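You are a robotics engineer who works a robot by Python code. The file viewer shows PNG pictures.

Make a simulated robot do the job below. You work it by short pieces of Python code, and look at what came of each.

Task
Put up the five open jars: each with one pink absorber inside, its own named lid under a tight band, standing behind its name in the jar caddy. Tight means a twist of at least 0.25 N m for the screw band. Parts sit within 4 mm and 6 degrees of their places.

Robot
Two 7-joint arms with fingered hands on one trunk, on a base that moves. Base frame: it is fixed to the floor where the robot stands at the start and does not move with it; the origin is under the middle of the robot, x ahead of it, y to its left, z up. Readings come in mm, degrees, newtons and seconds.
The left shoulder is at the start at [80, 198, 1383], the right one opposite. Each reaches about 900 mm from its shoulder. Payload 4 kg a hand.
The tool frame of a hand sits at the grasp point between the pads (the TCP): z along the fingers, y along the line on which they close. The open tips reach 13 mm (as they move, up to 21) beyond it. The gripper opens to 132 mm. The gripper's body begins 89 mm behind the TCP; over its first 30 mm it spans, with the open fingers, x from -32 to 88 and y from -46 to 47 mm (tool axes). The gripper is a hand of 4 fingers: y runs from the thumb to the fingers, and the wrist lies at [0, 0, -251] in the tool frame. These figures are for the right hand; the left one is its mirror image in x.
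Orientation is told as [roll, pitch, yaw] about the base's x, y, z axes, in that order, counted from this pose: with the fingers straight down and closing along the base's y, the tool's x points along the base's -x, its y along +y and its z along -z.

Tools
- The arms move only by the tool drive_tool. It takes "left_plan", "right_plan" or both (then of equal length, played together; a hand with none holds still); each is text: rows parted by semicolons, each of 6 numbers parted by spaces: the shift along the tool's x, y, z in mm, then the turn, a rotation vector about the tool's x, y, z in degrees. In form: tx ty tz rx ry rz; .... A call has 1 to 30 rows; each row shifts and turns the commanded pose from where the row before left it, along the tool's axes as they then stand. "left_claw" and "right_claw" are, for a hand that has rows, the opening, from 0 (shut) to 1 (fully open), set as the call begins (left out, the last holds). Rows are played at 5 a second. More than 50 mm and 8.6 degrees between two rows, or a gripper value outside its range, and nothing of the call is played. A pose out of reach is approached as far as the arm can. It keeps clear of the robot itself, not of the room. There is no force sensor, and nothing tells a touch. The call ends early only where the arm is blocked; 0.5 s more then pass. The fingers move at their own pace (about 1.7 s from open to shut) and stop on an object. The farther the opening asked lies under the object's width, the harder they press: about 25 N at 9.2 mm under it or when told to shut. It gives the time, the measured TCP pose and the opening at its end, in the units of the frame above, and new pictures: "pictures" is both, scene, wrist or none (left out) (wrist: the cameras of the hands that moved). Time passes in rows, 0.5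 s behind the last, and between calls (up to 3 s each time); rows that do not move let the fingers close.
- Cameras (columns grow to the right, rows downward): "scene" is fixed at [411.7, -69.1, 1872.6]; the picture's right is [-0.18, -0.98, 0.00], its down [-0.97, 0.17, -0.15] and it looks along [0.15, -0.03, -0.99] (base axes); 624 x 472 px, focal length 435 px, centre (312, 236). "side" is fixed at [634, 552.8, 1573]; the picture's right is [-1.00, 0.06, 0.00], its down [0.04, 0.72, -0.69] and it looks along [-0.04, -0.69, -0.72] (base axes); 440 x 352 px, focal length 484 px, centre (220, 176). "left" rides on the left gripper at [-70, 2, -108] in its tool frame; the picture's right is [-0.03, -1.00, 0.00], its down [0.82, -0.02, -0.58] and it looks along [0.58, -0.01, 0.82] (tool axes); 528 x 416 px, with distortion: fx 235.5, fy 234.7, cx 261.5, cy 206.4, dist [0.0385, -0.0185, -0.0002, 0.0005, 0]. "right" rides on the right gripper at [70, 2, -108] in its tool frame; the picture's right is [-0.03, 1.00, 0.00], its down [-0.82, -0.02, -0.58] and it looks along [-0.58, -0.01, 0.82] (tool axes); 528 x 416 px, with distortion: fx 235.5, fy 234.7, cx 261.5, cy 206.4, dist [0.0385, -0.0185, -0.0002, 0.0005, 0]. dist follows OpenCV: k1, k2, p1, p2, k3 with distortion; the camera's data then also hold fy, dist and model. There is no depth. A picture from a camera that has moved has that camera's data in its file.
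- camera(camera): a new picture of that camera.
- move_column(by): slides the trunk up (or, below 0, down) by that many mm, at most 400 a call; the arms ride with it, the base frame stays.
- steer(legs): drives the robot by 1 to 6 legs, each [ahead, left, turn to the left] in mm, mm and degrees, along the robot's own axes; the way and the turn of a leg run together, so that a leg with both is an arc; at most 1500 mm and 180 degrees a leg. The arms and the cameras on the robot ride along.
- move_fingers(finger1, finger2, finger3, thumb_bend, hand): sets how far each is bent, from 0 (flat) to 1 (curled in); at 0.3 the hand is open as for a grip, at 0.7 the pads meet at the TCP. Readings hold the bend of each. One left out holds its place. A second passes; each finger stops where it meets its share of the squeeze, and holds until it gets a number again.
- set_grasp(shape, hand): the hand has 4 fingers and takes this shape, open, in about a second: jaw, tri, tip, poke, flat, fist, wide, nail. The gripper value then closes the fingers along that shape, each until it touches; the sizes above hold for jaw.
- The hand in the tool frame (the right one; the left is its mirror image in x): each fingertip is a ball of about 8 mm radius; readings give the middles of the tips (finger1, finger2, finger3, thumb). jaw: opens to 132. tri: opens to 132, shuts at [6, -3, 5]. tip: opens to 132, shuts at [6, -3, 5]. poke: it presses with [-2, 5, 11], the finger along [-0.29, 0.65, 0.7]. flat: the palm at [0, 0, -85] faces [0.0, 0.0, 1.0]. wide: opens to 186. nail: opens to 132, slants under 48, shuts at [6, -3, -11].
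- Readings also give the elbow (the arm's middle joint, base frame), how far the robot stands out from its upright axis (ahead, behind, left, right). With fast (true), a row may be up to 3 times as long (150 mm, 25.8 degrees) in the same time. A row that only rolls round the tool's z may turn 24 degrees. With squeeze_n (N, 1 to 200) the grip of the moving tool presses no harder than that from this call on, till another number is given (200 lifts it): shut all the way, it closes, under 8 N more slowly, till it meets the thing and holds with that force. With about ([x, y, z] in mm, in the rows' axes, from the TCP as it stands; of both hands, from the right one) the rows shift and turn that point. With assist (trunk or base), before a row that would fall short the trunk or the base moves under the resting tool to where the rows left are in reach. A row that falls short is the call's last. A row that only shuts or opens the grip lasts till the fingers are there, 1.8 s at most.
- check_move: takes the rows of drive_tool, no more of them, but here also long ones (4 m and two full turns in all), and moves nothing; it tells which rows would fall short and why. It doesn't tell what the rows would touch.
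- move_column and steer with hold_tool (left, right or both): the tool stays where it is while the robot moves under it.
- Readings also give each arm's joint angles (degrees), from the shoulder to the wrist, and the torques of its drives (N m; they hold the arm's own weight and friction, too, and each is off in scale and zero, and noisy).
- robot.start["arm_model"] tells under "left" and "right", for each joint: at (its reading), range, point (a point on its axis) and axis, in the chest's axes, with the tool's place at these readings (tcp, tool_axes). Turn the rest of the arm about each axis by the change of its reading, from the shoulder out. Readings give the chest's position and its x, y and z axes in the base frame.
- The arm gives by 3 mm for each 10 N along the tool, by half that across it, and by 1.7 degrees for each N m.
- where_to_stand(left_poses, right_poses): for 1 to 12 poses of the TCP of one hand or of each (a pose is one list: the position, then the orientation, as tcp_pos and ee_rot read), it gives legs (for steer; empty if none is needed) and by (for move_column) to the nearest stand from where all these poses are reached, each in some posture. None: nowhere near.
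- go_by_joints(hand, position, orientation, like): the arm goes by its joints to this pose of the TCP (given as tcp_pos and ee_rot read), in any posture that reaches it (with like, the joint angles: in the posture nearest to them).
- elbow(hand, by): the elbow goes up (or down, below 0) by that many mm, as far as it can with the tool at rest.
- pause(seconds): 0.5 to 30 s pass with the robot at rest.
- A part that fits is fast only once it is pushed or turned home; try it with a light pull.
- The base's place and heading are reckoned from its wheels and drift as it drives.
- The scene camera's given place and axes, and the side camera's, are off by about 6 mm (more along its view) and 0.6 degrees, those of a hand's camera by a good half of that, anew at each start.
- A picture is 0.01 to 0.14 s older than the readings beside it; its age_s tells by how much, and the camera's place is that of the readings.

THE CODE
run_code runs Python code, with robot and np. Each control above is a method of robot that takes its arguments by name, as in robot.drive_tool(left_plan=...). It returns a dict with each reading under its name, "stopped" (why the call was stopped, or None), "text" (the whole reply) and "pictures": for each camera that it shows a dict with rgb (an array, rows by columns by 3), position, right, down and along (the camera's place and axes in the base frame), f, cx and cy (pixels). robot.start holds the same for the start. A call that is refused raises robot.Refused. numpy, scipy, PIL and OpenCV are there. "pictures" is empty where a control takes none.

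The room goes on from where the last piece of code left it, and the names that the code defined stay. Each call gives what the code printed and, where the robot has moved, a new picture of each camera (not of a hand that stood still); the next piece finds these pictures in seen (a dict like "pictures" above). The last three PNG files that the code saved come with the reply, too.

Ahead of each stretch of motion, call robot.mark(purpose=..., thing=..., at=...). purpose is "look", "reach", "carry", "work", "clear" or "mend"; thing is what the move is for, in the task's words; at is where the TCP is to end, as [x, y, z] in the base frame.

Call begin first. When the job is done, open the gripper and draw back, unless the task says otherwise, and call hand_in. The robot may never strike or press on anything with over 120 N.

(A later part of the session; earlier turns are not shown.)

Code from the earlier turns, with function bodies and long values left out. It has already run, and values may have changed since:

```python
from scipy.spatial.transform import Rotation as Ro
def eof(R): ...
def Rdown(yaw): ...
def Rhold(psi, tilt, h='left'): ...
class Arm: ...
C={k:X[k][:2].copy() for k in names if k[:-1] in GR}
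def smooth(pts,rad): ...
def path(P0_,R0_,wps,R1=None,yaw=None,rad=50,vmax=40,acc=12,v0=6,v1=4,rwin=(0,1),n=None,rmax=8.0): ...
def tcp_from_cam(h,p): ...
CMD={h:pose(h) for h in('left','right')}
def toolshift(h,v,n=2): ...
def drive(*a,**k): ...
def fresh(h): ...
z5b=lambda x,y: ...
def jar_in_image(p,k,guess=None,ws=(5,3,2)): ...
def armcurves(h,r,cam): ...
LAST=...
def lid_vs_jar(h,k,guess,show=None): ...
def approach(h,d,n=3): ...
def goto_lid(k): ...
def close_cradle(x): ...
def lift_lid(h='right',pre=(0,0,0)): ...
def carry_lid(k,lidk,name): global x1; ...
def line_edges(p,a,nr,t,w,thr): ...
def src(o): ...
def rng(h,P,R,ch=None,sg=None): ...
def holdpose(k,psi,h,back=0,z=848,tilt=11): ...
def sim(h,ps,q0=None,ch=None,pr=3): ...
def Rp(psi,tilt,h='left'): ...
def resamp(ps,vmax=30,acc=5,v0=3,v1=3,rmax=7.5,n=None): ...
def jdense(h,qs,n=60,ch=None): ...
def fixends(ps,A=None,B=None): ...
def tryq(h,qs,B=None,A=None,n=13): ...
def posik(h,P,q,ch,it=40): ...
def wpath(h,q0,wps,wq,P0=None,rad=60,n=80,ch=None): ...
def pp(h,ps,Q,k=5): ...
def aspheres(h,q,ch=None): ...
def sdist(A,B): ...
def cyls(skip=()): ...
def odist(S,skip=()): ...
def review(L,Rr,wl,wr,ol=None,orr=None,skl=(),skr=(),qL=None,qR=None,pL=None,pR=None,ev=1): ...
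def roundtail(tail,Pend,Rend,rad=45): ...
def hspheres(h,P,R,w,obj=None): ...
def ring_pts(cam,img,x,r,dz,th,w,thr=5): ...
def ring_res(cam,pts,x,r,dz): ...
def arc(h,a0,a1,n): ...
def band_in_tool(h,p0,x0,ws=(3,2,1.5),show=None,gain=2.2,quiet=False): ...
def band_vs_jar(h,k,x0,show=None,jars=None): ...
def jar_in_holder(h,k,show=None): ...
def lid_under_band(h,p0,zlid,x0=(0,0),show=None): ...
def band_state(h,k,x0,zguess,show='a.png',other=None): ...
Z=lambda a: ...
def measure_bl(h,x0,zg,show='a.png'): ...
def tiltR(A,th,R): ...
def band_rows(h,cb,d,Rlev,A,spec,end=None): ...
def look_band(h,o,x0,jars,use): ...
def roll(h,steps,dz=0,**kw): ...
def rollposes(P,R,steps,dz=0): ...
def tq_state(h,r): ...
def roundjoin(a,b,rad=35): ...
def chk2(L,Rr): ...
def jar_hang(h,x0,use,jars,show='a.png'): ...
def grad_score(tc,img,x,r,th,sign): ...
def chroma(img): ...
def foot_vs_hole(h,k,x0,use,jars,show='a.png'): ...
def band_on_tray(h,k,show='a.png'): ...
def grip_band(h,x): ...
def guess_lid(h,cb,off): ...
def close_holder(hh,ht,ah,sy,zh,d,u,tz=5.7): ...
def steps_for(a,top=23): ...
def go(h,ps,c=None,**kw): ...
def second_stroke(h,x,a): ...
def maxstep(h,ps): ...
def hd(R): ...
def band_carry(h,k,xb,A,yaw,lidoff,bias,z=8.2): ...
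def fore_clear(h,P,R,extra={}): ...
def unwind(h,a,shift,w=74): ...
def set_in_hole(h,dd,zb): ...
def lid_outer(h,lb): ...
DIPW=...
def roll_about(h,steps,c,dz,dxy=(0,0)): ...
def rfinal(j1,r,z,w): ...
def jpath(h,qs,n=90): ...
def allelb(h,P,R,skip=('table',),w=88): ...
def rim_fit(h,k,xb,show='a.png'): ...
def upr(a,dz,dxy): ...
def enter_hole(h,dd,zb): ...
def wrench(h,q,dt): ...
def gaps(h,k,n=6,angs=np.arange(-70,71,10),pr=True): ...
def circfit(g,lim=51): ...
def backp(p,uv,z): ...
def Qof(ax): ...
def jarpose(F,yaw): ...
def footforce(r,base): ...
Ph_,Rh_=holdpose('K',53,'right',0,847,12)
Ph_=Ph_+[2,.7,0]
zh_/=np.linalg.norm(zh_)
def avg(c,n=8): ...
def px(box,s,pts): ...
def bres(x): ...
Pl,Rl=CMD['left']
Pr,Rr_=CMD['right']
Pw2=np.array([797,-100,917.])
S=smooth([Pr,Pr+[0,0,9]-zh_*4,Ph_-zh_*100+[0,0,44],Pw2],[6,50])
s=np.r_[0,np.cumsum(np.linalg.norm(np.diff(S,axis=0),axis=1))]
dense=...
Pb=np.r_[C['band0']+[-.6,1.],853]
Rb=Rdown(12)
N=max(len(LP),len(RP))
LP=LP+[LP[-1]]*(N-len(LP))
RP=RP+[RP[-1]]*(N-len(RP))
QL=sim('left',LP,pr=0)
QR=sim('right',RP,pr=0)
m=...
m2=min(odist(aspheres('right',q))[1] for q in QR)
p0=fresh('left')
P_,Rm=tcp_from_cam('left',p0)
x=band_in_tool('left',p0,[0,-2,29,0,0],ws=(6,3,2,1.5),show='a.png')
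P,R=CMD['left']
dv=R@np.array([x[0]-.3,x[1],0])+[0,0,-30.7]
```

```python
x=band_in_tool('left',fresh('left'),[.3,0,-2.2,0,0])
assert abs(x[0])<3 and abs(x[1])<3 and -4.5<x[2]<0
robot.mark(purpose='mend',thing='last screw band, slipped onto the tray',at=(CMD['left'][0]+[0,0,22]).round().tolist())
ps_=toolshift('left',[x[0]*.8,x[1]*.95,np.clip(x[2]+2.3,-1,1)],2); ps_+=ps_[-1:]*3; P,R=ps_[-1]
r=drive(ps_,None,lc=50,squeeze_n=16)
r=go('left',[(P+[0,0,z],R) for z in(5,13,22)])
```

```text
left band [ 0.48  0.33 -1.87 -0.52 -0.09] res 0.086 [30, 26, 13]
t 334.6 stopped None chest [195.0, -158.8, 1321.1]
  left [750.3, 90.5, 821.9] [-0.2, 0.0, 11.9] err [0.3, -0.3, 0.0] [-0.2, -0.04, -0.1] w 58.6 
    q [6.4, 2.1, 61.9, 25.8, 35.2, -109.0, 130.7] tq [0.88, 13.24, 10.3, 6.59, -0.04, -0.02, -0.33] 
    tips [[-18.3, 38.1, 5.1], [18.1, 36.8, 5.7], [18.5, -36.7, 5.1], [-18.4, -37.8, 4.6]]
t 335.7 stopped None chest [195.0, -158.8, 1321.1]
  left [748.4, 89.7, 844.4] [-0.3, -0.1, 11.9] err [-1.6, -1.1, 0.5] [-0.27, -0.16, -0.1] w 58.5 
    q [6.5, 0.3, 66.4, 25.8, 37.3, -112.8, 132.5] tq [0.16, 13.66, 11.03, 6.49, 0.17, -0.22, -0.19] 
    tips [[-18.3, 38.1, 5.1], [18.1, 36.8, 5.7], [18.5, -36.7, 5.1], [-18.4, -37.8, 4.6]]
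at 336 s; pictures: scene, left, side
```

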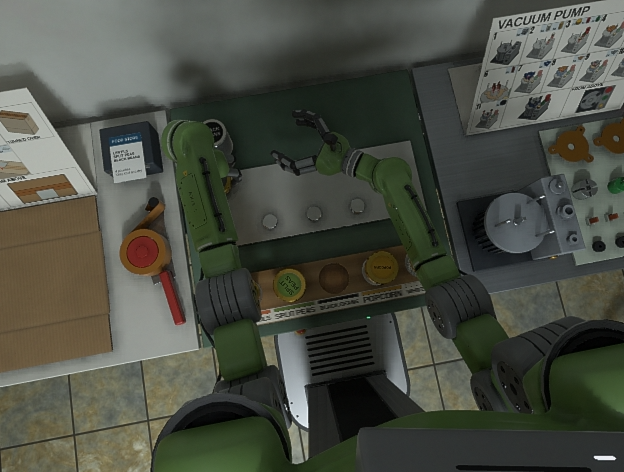

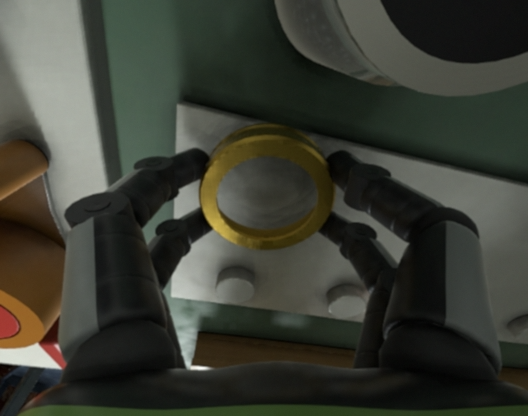

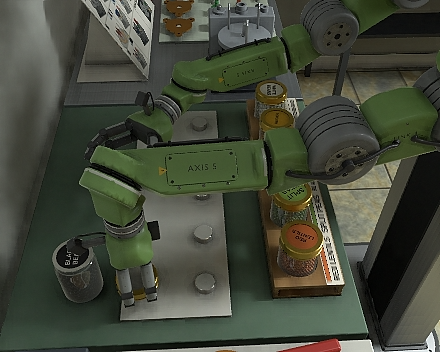

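```python
xl=band_in_tool('left',fresh('left'),[0.3,0,-3,0,0]); ch=np.array(LAST['chest position'])
assert abs(xl[3])<2.5 and abs(xl[4])<2.5
_,cb,u,Rlev,hov=band_carry('left','K',xl,140,40,[0,0],np.array([0,0.,0.]),z=8.8); Rt_=tiltR(140,7,Rlev); Pn,Rn=CMD['left']
LP=path(Pn,Rn,[np.r_[Pn[:2],915],np.r_[Pn[:2]+(hov[:2]-Pn[:2])*.22,936],np.r_[hov[:2],936],hov],yaw=28,R1=Rt_,rwin=(.3,.92),vmax=20,acc=4,rad=[16,20,14],v0=4,v1=2)
Pr,Rr_=CMD['right']; S=smooth([Pr,Ph_-zh_*100+[0,0,42],Ph_],50); s=np.r_[0,np.cumsum(np.linalg.norm(np.diff(S,axis=0),axis=1))]
dense=[(np.array([np.interp(t*s[-1],s,S[:,j]) for j in range(3)]),Rhold(53,np.interp(t,[0,.25,.6,1],[13.5,15,15,12]),'right')) for t in np.linspace(0,1,60)]
RP=[(Pr,Rr_)]*4+resamp(fixends(dense,A=(Pr,Rr_),B=(Ph_,Rh_)),vmax=24,acc=5,v0=4,v1=2.5)
N=max(len(LP),len(RP)); print(len(LP),len(RP)); LP=LP+[LP[-1]]*(N-len(LP)); RP=RP+[RP[-1]]*(N-len(RP))
_=review(LP,RP,59,88,ol='band',skl=('table',),ev=1)
QL=sim('left',LP,pr=0); QR=sim('right',RP,pr=0)
m=min(sdist(np.r_[hspheres('left',*LP[i],59,'band'),aspheres('left',QL[i])],np.r_[hspheres('right',*RP[i],88),aspheres('right',QR[i])]) for i in range(N))
m2=min(odist(aspheres('right',q))[1] for q in QR); print(m,m2)
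assert m>15 and m2>24
robot.mark(purpose='carry',thing='last screw band to the black beans jar',at=hov.round().tolist())
r=drive(LP,RP)
```

```text
left band [-0.26 -0.06 -4.49 -0.1  -1.09] res 0.093 [30, 26, 10]
13 16
0 L [750, 91, 850] [6, 1, 66, 25, 37, -113, 133] ('tray', 26) | R [797, -100, 917] [-9, -20, 66, 32, 96, -50, 10] ('cW', 50) | LR 79
1 L [750, 91, 860] [6, 0, 68, 26, 38, -115, 134] ('K', 28) | R [797, -100, 917] [-9, -20, 66, 32, 96, -50, 10] ('cW', 50) | LR 79
2 L [750, 91, 873] [7, -1, 71, 26, 40, -117, 134] ('K', 28) | R [797, -100, 917] [-9, -20, 66, 32, 96, -50, 10] ('cW', 50) | LR 76
3 L [750, 91, 891] [7, -2, 74, 26, 42, -119, 136] ('K', 28) | R [797, -100, 917] [-9, -20, 66, 32, 96, -50, 10] ('cW', 50) | LR 73
4 L [752, 91, 911] [7, -2, 77, 25, 44, -122, 140] ('K', 26) | R [796, -94, 915] [-10, -20, 66, 32, 96, -49, 10] ('cW', 50) | LR 68
5 L [762, 89, 927] [7, 1, 78, 23, 45, -122, 145] ('K', 23) | R [795, -83, 912] [-12, -19, 66, 31, 95, -47, 10] ('cW', 50) | LR 62
6 L [780, 87, 935] [7, 6, 75, 20, 45, -121, 150] ('K', 21) | R [794, -67, 907] [-14, -18, 65, 30, 94, -44, 9] ('cY', 48) | LR 58
7 L [799, 84, 936] [7, 12, 71, 17, 44, -119, 153] ('K', 20) | R [792, -47, 901] [-17, -16, 63, 29, 93, -40, 8] ('cY', 45) | LR 54
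8 L [818, 81, 936] [6, 18, 66, 15, 43, -116, 157] ('K', 19) | R [793, -24, 894] [-20, -13, 60, 28, 94, -37, 6] ('cY', 39) | LR 49
9 L [834, 79, 936] [6, 22, 61, 13, 42, -114, 160] ('K', 17) | R [798, -2, 886] [-23, -7, 55, 27, 96, -34, 3] ('cY', 35) | LR 45
10 L [844, 78, 931] [6, 25, 58, 13, 41, -111, 160] ('K', 11) | R [807, 18, 877] [-25, 0, 47, 26, 99, -31, -1] ('cY', 32) | LR 40
11 L [846, 78, 923] [6, 26, 56, 13, 40, -110, 160] ('K', 3) | R [820, 36, 867] [-26, 8, 36, 26, 105, -30, -8] ('K', 21) | LR 27
12 L [846, 78, 919] [6, 26, 56, 13, 40, -109, 159] ('K', -1) | R [831, 51, 860] [-27, 17, 25, 26, 112, -30, -14] ('K', 12) | LR 21
13 L [846, 78, 919] [6, 26, 56, 13, 40, -109, 159] ('K', -1) | R [839, 62, 854] [-28, 26, 15, 26, 119, -30, -21] ('K', 8) | LR 24
14 L [846, 78, 919] [6, 26, 56, 13, 40, -109, 159] ('K', -1) | R [845, 69, 850] [-28, 33, 6, 25, 125, -31, -27] ('K', 8) | LR 26
15 L [846, 78, 919] [6, 26, 56, 13, 40, -109, 159] ('K', -1) | R [848, 73, 848] [-29, 38, 0, 24, 130, -33, -32] ('K', 8) | LR 27
20.56605665641341 32
t 340.0 stopped None chest [196.7, -157.4, 1318.7]
  left [844.4, 76.8, 920.4] [-7.1, -0.9, 40.1] err [-1.3, -0.8, 1.0] [-0.36, 0.11, 0.02] w 58.5 
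    q [6.3, 24.9, 58.1, 11.7, 40.5, -109.2, 159.3] tq [-0.33, 17.52, 11.4, 7.2, 0.23, -0.12, -0.19] 
    tips [[-18.3, 37.4, 5.3], [18.1, 36.8, 5.7], [18.5, -36.7, 5.1], [-18.4, -37.8, 4.6]]
  right [847.4, 74.9, 847.7] [1.7, 77.8, -125.0] err [-0.1, 2.1, -0.3] [-0.37, -0.17, 0.34] w 88.1 
    q [-28.9, 34.7, 5.9, 21.5, 128.0, -32.2, -30.7] tq [-0.14, 11.79, 9.76, 7.64, 0.28, -0.5, 0.06] 
    tips [[17.9, 52.3, 5.8], [-18.4, 51.9, 5.6], [-17.1, -51.4, 6.2], [18.9, -52.3, 5.1]]
at 340 s; pictures: scene, right, left, side
```

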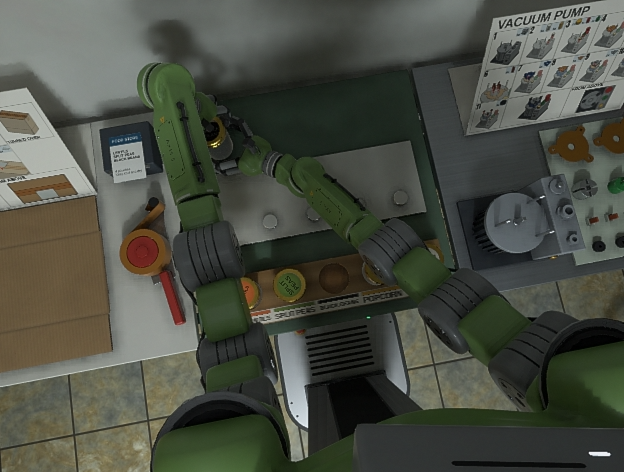

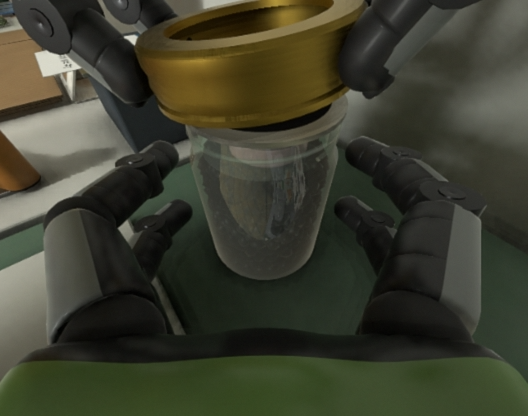

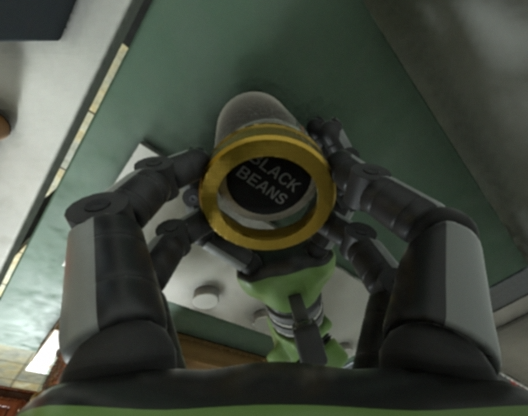

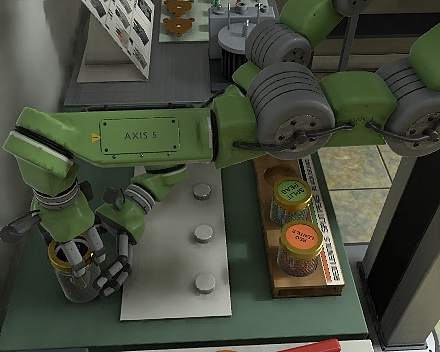

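```python
ah,sy,zh=jar_in_holder('right','K','b.png')
xl,lb,cb,d=measure_bl('left',xl,guess_lid('left',cb,u*1.4+[-1,-1,9.5]))
lb2,d2=lid_outer('left',lb)
print(u)
```

```text
right tcp [845.5  73.9 847.6] jar ahead 3.5 side(tool y) 1.1 true-cmd [-2.   1.  -0.5]
left band [-0.09 -0.18 -4.57 -0.61 -0.69] res 0.123 [30, 26, 15]
 lid [ 2.000e-02 -2.310e+00  2.246e+01 -7.160e+00  9.000e-01] res 0.06 40 free tilt diff [-0.3  1.2] | band bottom - lid (base) [-2.11  2.78  9.17] band lean [-5.4  4. ]
 lid (both edges) [-0.22 -2.32 22.04] 40 27 0.14 d [-2.26  2.61  8.75]
[-0.76604444  0.64278761  0.        ]
at 340 s; pictures: b.png, a.png
```

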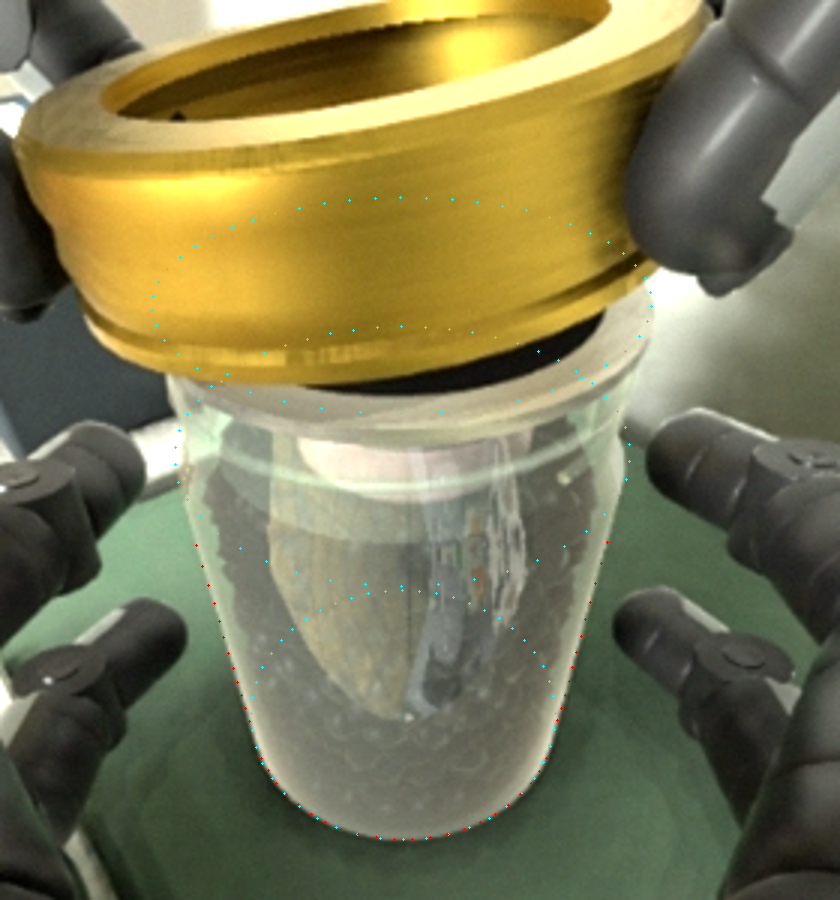

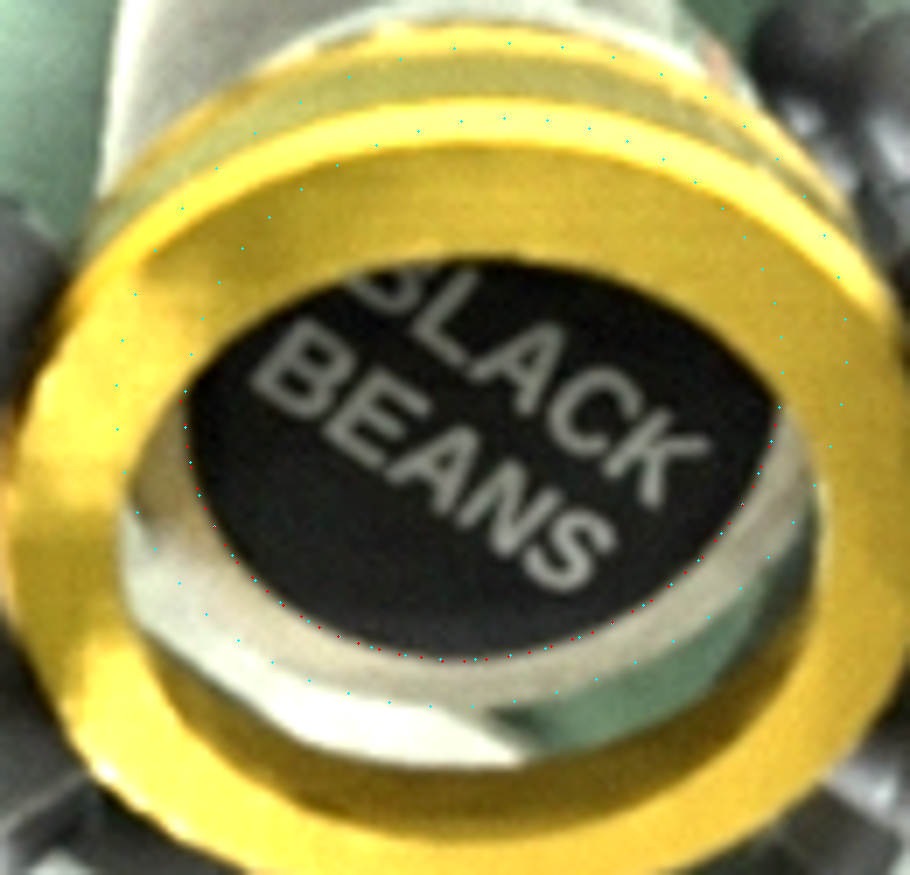

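```python
dm=(d+d2)/2
robot.mark(purpose='reach',thing='black beans jar, to hold it',at=CMD['right'][0].round().tolist())
r=close_holder('right','left',ah,sy,zh+.6,dm,u)
```

```text
t 342.1 stopped None chest [197.0, -157.4, 1318.7]
  left [847.1, 75.4, 916.1] [-7.1, -0.9, 40.3] err [0.4, -0.5, -0.0] [-0.36, 0.11, 0.22] w 58.0 
    q [6.1, 25.3, 57.2, 11.7, 40.1, -108.5, 159.0] tq [0.11, 17.51, 11.42, 7.3, 0.17, -0.05, -0.26] 
    tips [[-18.3, 37.4, 5.3], [18.1, 36.8, 5.7], [18.5, -36.7, 5.1], [-18.4, -37.8, 4.6]]
  right [846.3, 69.6, 846.7] [0.1, 77.9, -127.1] err [-1.4, -1.7, -0.2] [-0.09, 0.04, -0.2] w 63.1 
    q [-28.7, 32.4, 8.1, 22.4, 127.2, -31.6, -29.5] tq [-0.32, 12.66, 11.1, 9.62, 0.58, -0.75, 0.05] 
    tips [[17.8, 37.0, 5.0], [-17.6, 36.8, 4.9], [-18.6, -41.5, 4.6], [19.1, -40.9, 4.9]]
at 342 s; pictures: scene, right, left, side
```

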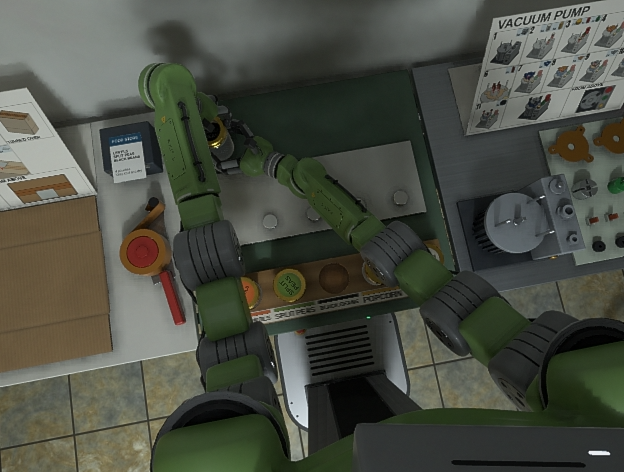

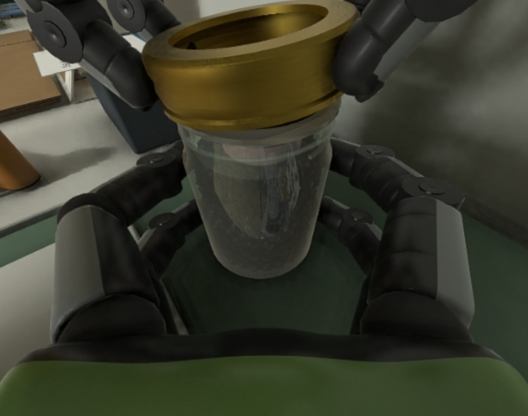

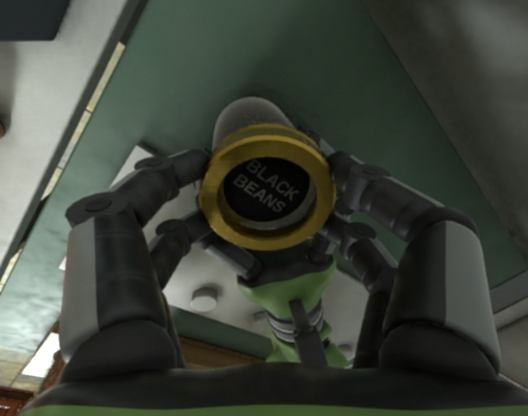

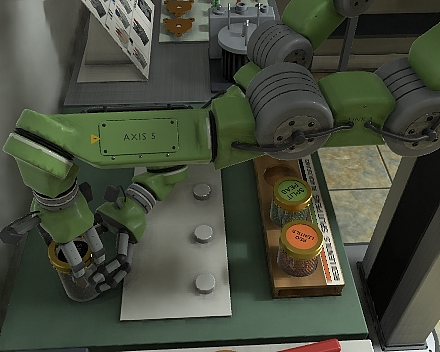

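```python
xl,lb,cb,d=measure_bl('left',xl,guess_lid('left',cb,u*1.6+[0,0,5.7]))
lb2,d2=lid_outer('left',lb)
ah,sy,zh=jar_in_holder('right','K','b.png')
```

```text
left band [ 0.1  -0.1  -4.46 -0.69 -0.51] res 0.113 [29, 25, 16]
 lid [ 3.32 -0.86 18.23 -7.21  0.97] res 0.04 43 free tilt diff [-0.1 -0.6] | band bottom - lid (base) [1.48 3.35 5.09] band lean [-5.3  4. ]
 lid (both edges) [ 3.28 -0.84 18.15] 40 14 0.17 d [1.47 3.31 5.01]
right tcp [847.6  71.8 846.9] jar ahead 3.9 side(tool y) -1.8 true-cmd [-0.2  0.5  0. ]
at 342 s; pictures: a.png, b.png
```

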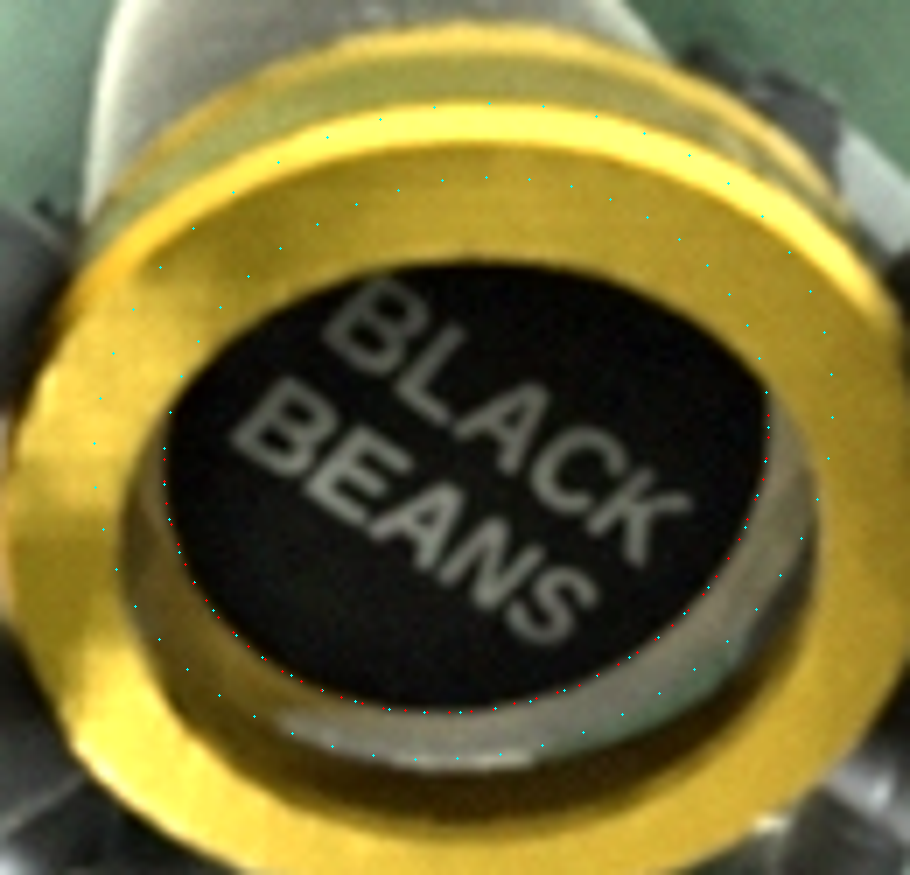

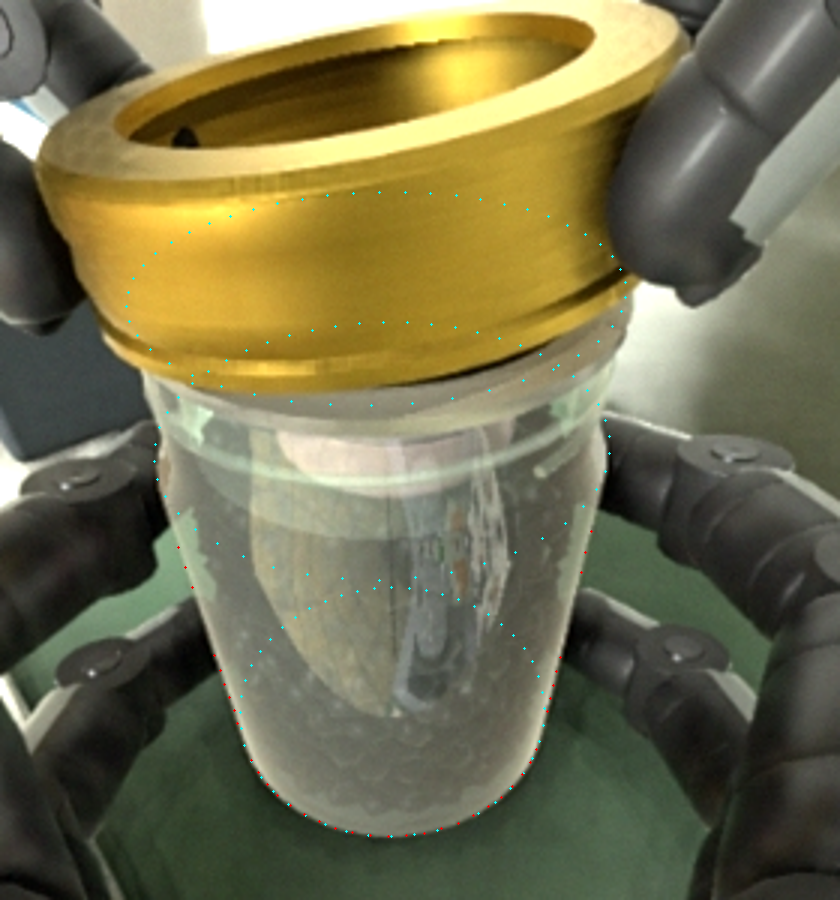

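```python
dm=(d+d2)/2
ps=band_rows('left',cb,dm,Rlev,140,[(1.7,5.7,7)]); P,R=CMD['left']
robot.mark(purpose='carry',thing='last screw band onto the black beans jar',at=(ps[0][0]-[0,0,17]).round().tolist())
r=go('left',[((P+ps[0][0])/2,R),ps[0]],squeeze_n=16)
```

```text
t 343.0 stopped None chest [197.2, -157.4, 1318.7]
  left [844.9, 73.2, 918.0] [-7.1, -0.9, 40.1] err [1.0, -0.5, 1.2] [-0.36, 0.11, 0.02] w 58.4 
    q [5.9, 24.1, 58.6, 11.9, 40.3, -109.0, 159.6] tq [-0.2, 17.66, 11.23, 6.77, 0.14, -0.12, -0.21] 
    tips [[-18.3, 37.4, 5.3], [18.1, 36.8, 5.7], [18.5, -36.7, 5.1], [-18.4, -37.8, 4.6]]
at 343 s; pictures: scene, side
```

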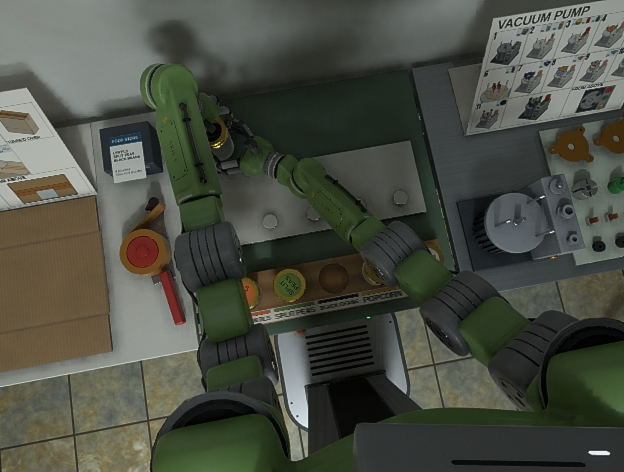

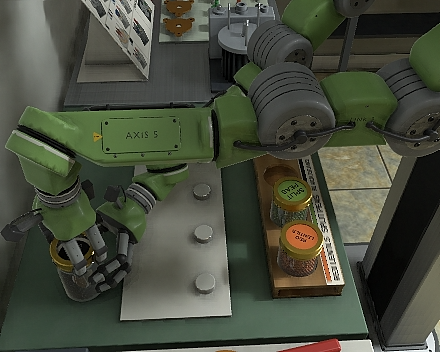

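```python
xl,lb,cb,d=measure_bl('left',xl,guess_lid('left',cb,u*1.7+[0,0,5.7]))
lb2,d2=lid_outer('left',lb); dm=(d+d2)/2; print('along',(dm@u).round(2),'across',(dm@np.array([-u[1],u[0],0])).round(2))
```

```text
left band [ 0.11 -0.16 -4.42 -0.73 -0.5 ] res 0.121 [30, 26, 16]
 lid [-0.26 -0.07 19.44 -7.16  0.97] res 0.04 39 free tilt diff [-0.2 -0.3] | band bottom - lid (base) [-0.84  0.5   6.29] band lean [-5.3  4. ]
 lid (both edges) [-0.35 -0.09 19.28] 40 23 0.11 d [-0.91  0.44  6.12]
along 0.98 across 0.2
at 343 s; pictures: a.png
```

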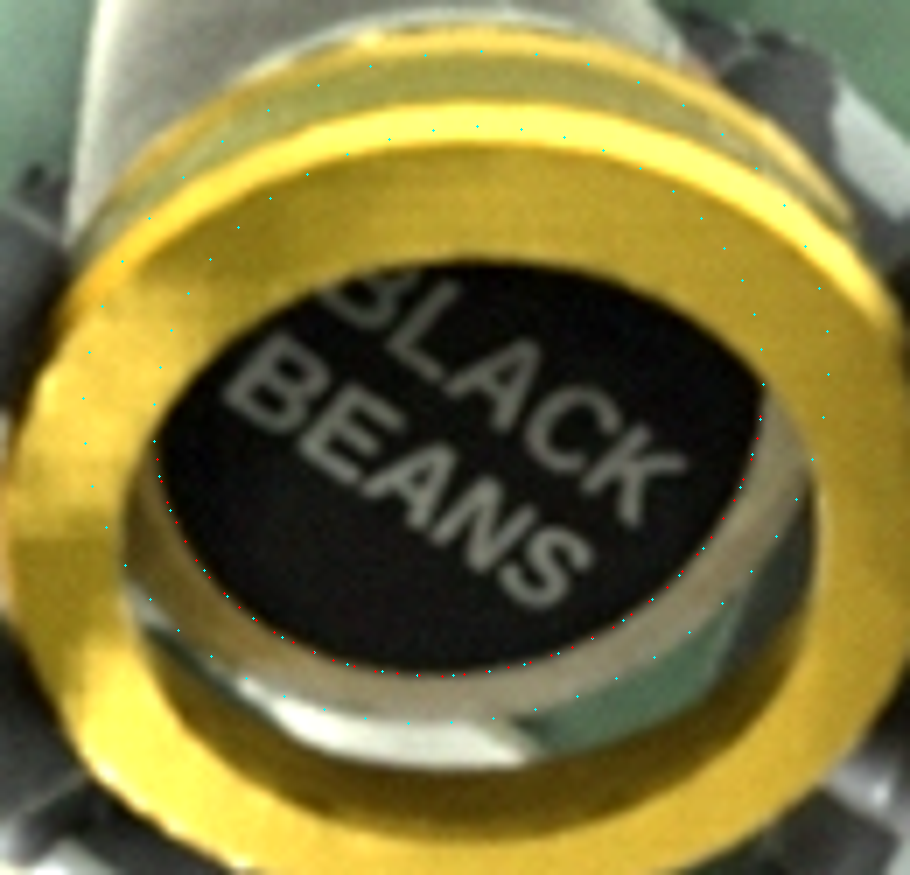

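```python
ps=band_rows('left',cb,dm,Rlev,140,DIPW[1:]); print(maxstep('left',ps))
robot.mark(purpose='carry',thing='last screw band onto the black beans jar',at=ps[-1][0].round().tolist())
r=go('left',ps,squeeze_n=16)
```

```text
(np.float64(2.5), np.float64(2.5))
t 345.3 stopped None chest [196.7, -156.9, 1318.0]
  left [847.4, 72.9, 903.3] [0.1, -0.1, 39.9] err [1.3, 0.8, 4.1] [0.14, -0.01, -0.1] w 58.6 
    q [3.3, 33.6, 45.7, 12.5, 36.3, -111.8, 163.3] tq [-1.67, 16.41, 8.76, 5.68, 0.62, 0.44, -0.32] 
    tips [[-18.5, 38.2, 4.5], [18.1, 36.8, 5.7], [18.5, -36.7, 5.1], [-18.4, -37.8, 4.6]]
at 345 s; pictures: scene, left, side
```

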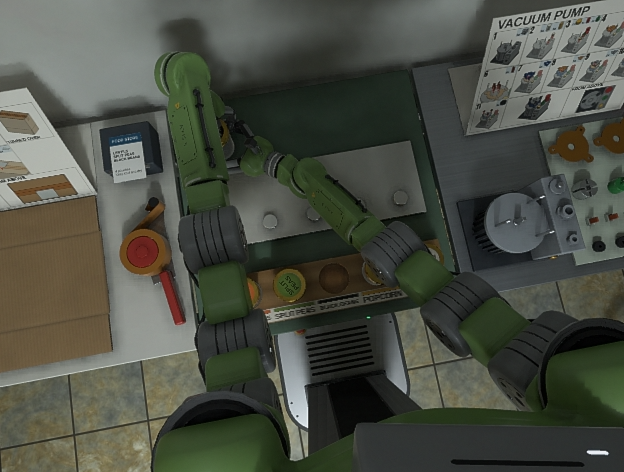

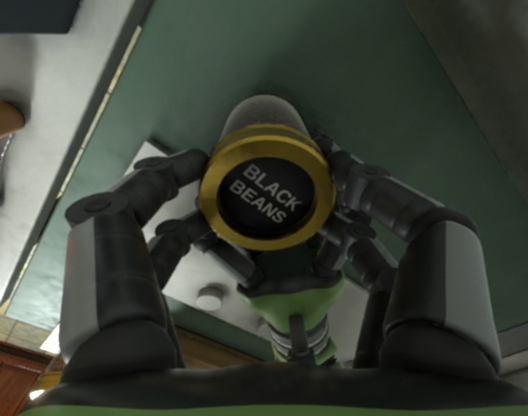

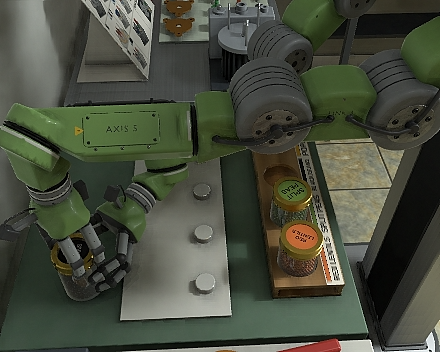

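```python
xl=look_band('left','right',xl,('K',),())
```

```text
left band [ 0.01  0.1  -4.7  -0.46 -0.73] res 0.159 [28, 24, 16]
 tcp [848.8  76.  902.1] band top [848.7  76.  906.8] lean [-0.3 -0.9]
at 345 s; pictures: a.png
```

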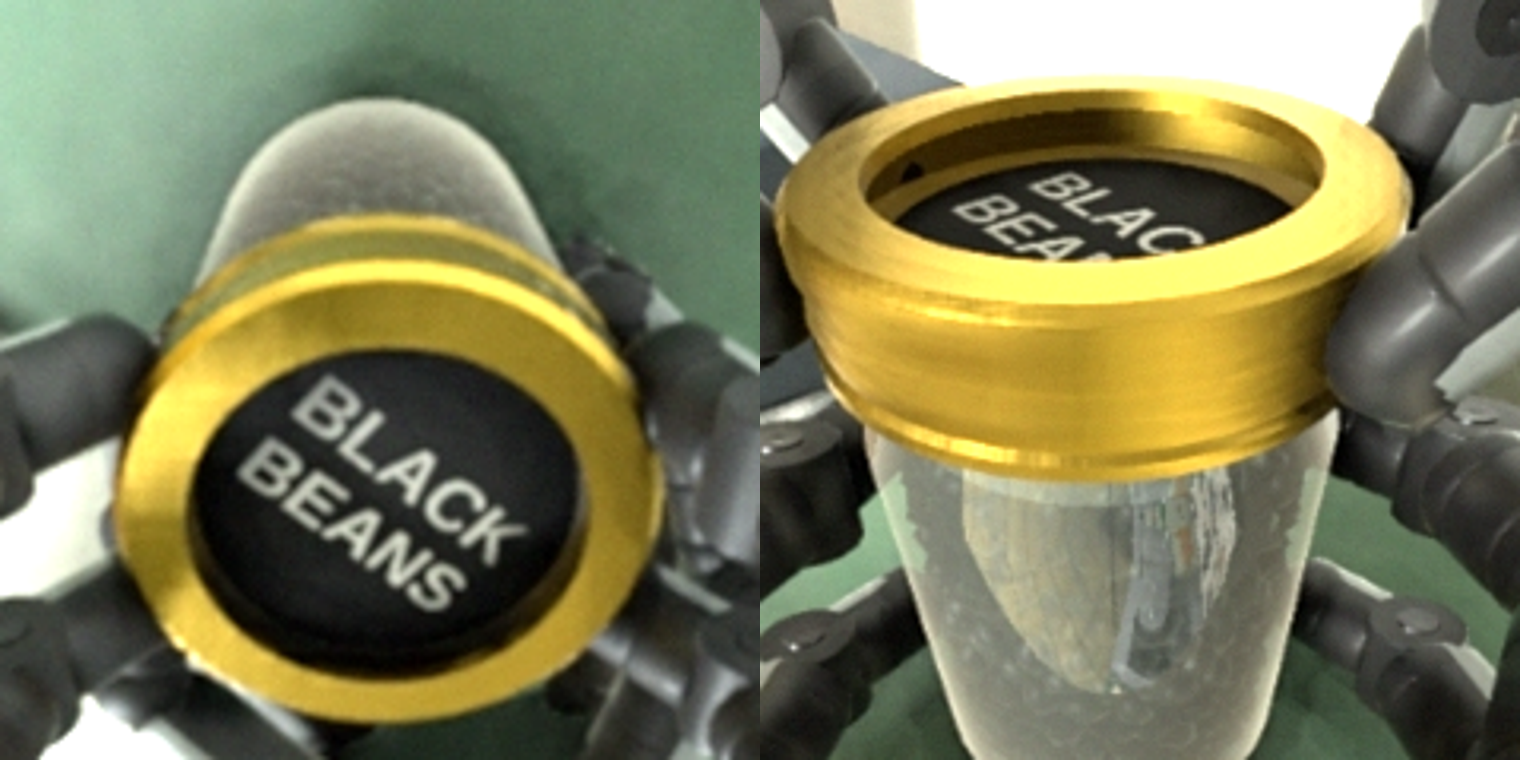

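```python
ps=roll_about('left',steps_for(327),xl*.9,-2.7,dxy=(.3,1.0)); print(len(ps),maxstep('left',ps))
SR=hspheres('right',*CMD['right'],63); P,R=CMD['left']
print('min clearance',min(sdist(hspheres('left',np.r_[P[:2],895.],R@Ro.from_euler('z',a,degrees=True).as_matrix(),w),SR) for a in range(0,360,5) for w in (58,74)))
robot.mark(purpose='work',thing='screw band of the black beans jar',at=ps[-1][0].round().tolist())
r=go('left',ps); tq_state('left',r)
```

```text
17 (np.float64(0.3), np.float64(21.74))
min clearance 4.595993623274513
t 349.3 stopped None chest [197.3, -157.9, 1314.7]
  left [847.1, 73.5, 897.1] [-0.3, 0.0, 73.0] err [0.7, 0.3, 0.6] [-0.09, -0.29, 0.0] w 58.4 
    q [3.5, 39.6, 14.4, 49.4, 46.6, -129.2, -154.0] tq [-0.26, 16.76, 9.61, 6.15, 0.14, -0.16, -0.3] 
    tips [[-18.7, 36.8, 5.3], [18.1, 36.8, 5.7], [18.5, -36.7, 5.1], [-17.7, -37.4, 5.1]]
  j7 -154.0 tq7 -0.3 lag 0.0 z 897.1 w 58.4 tips x [-18.7, 18.1, 18.5, -17.7] | holder [-0.4, 14.03, 13.11, 11.62, 0.69, -1.28, 0.06] (53, 12)
at 349 s; pictures: scene, left, side
```

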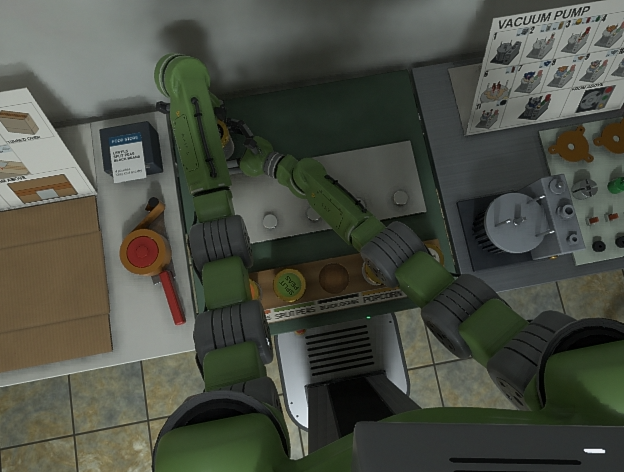

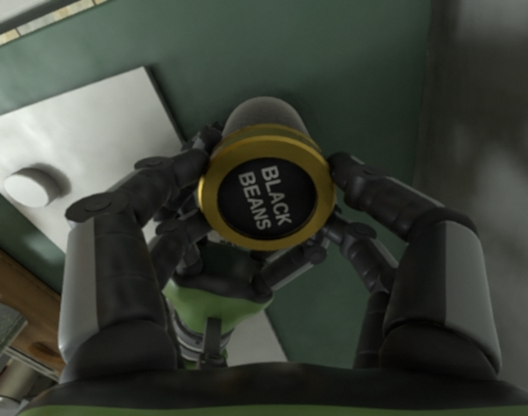

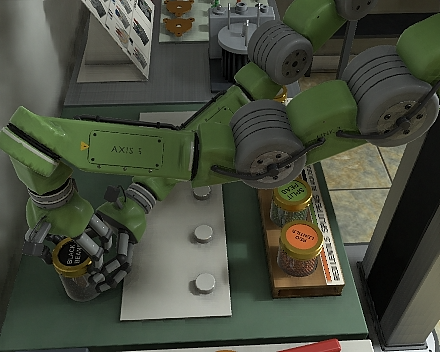

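```python
xl=look_band('left','right',xl,('K',),())
```

```text
left band [ 0.53 -0.17 -3.87  0.05  0.02] res 0.137 [30, 21, 16]
 tcp [848.3  76.5 896.8] band top [848.3  75.9 900.7] lean [-0.4 -0. ]
at 349 s; pictures: a.png
```

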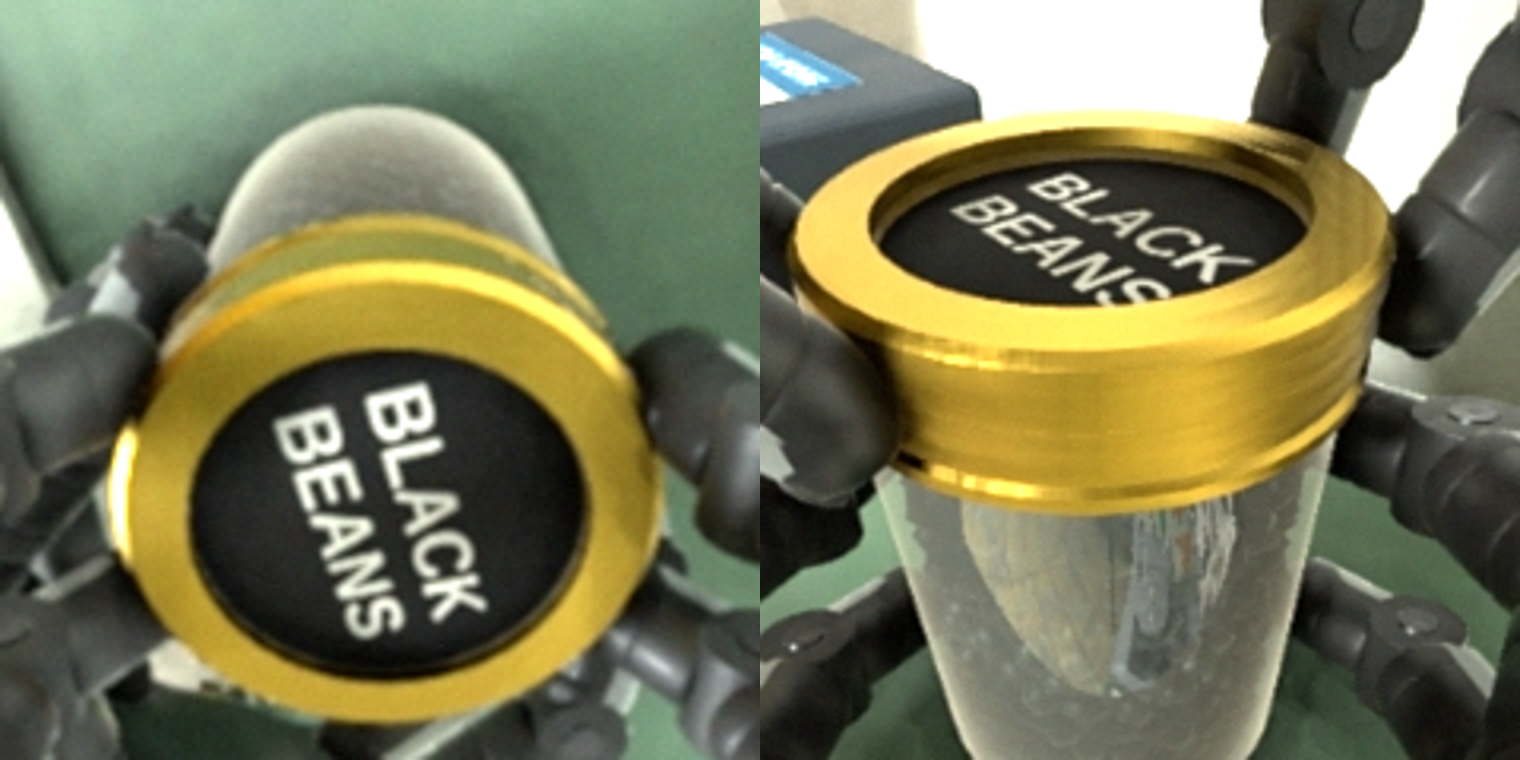

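```python
robot.mark(purpose='work',thing='screw band of the black beans jar',at=(CMD['left'][0]+[0,0,1.6]).round().tolist())
r=unwind('left',182,[0,0,1.6])
```

```text
t 351.9 stopped None chest [198.0, -157.9, 1315.1]
  left [847.8, 72.2, 897.8] [0.1, -0.4, -104.7] err [1.4, -1.0, -0.3] [-0.41, 0.01, 0.3] w 73.2 
    q [3.5, 33.7, 36.1, 27.2, 40.9, -119.5, 22.5] tq [0.36, 18.87, 11.33, 7.35, 0.15, -0.28, -0.27] 
    tips [[-18.0, 45.8, 5.4], [18.2, 45.2, 5.2], [17.2, -44.9, 5.1], [-18.5, -44.7, 5.2]]
at 352 s; pictures: scene, left, side
```

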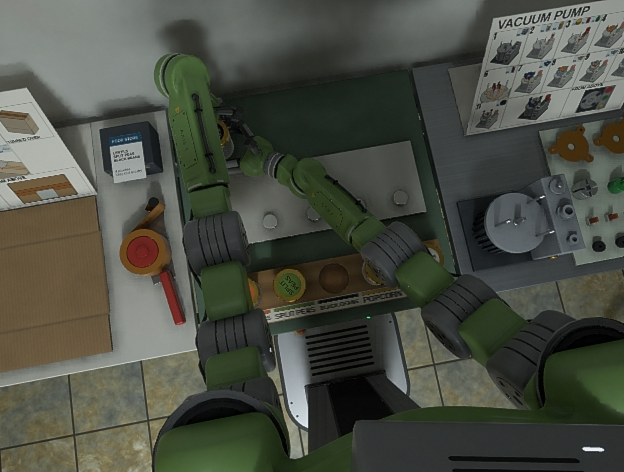

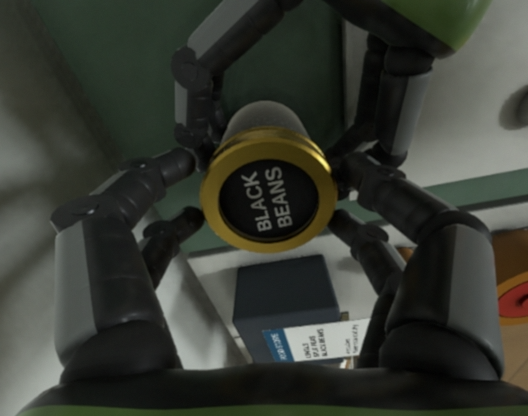

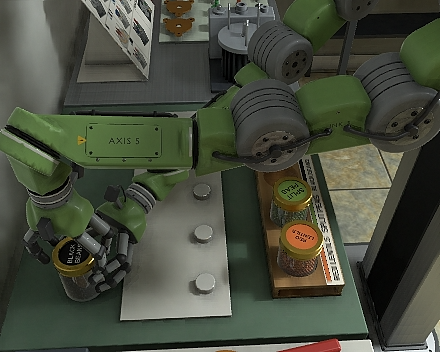

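```python
x=band_in_tool('left',fresh('left'),[0,0,-2.5,0,0])
assert abs(x[0])<3.5 and abs(x[1])<3.5
robot.mark(purpose='work',thing='screw band of the black beans jar',at=(CMD['left'][0]+[0,0,-2]).round().tolist())
r=second_stroke('left',x,150)
```

```text
left band [-0.86  0.31 -9.2  10.77  7.68] res 0.321 [12, 11, 12]
  j7 -121.4 tq7 -1.02 lag 1.2 z 897.4 w 57.9 tips x [-18.5, 18.6, 18.6, -19.9] | holder [-3.04, 12.45, 11.71, 10.03, 0.17, -1.81, -0.11] (51, 12)
second stroke 150
at 355 s; pictures: scene, left, side
```

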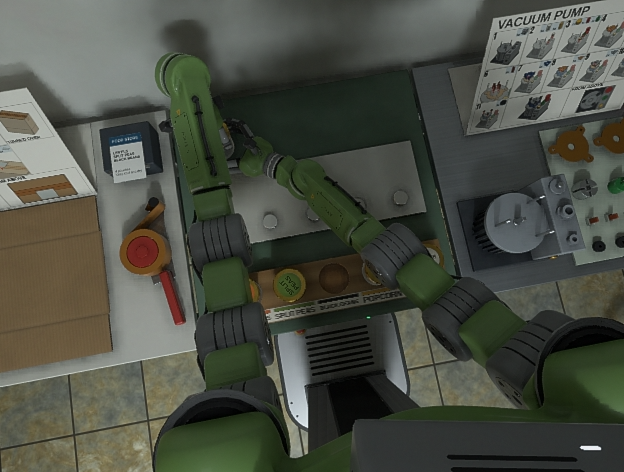

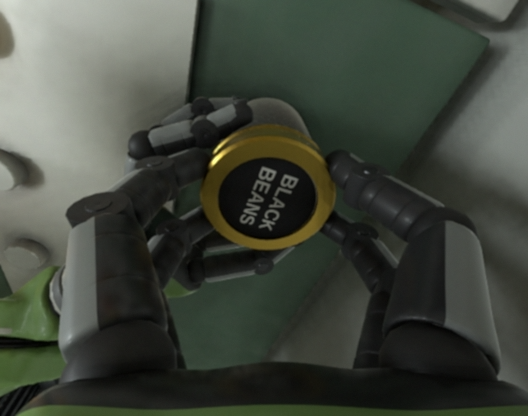

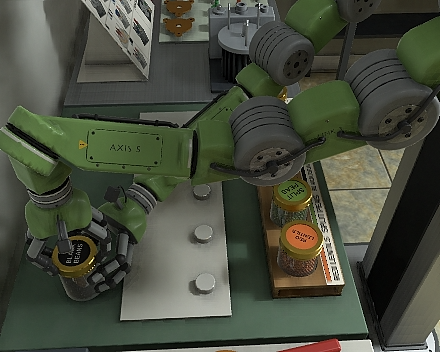

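```python
xl=band_in_tool('left',fresh('left'),[0.5,0,-2,0,0],ws=(4,3,2,1.5),show='b.png')
xl=look_band('left','right',xl,('K',),())
ch=np.array(LAST['chest position']); print(ch,LAST['left_joint angles'],LAST['right_joint angles'],eof(CMD['left'][1]),CMD['left'][0],LAST['left_joint torques'])
for z in(937,904):
    for yaw in(270,300): rng('left',np.r_[C['hole2'],z],Rdown(yaw),sg=-1)
```

```text
left band [ 1.14 -0.5  -2.65  0.27 -0.21] res 0.139 [28, 25, 15]
left band [ 1.1  -0.5  -2.72  0.27 -0.29] res 0.139 [28, 25, 15]
 tcp [847.2  76.9 897.7] band top [848.   76.  900.4] lean [-0.1 -0.6]
[ 197.7 -156.8 1311.9] [3.4, 37.9, 20.4, 44.1, 45.5, -128.0, -121.4] [-29.2, 27.7, 17.6, 18.2, 127.9, -29.6, -30.4] [  0.   0. 105.] [846.50210949  72.44876422 898.27528829] [-2.45, 19.3, 11.73, 7.1, 0.83, -0.29, -1.02]
    -1 [[-45, -63, 93, 81, 58, -146, 104], [-45, -58, 87, 85, 64, -153, 110], [-45, -52, 80, 90, 73, -163, 118]]
    -1 [[-45, -63, 93, 81, 58, -146, 134], [-45, -58, 87, 85, 64, -153, 140], [-45, -52, 80, 90, 73, -163, 148]]
    -1 [[-45, -65, 94, 76, 49, -132, 94], [-45, -54, 79, 87, 58, -146, 104], [-45, -43, 64, 97, 73, -163, 118]]
    -1 [[-45, -65, 94, 76, 49, -132, 124], [-45, -54, 79, 87, 58, -146, 134], [-45, -43, 64, 97, 73, -163, 148]]
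at 355 s; pictures: b.png, a.png
```

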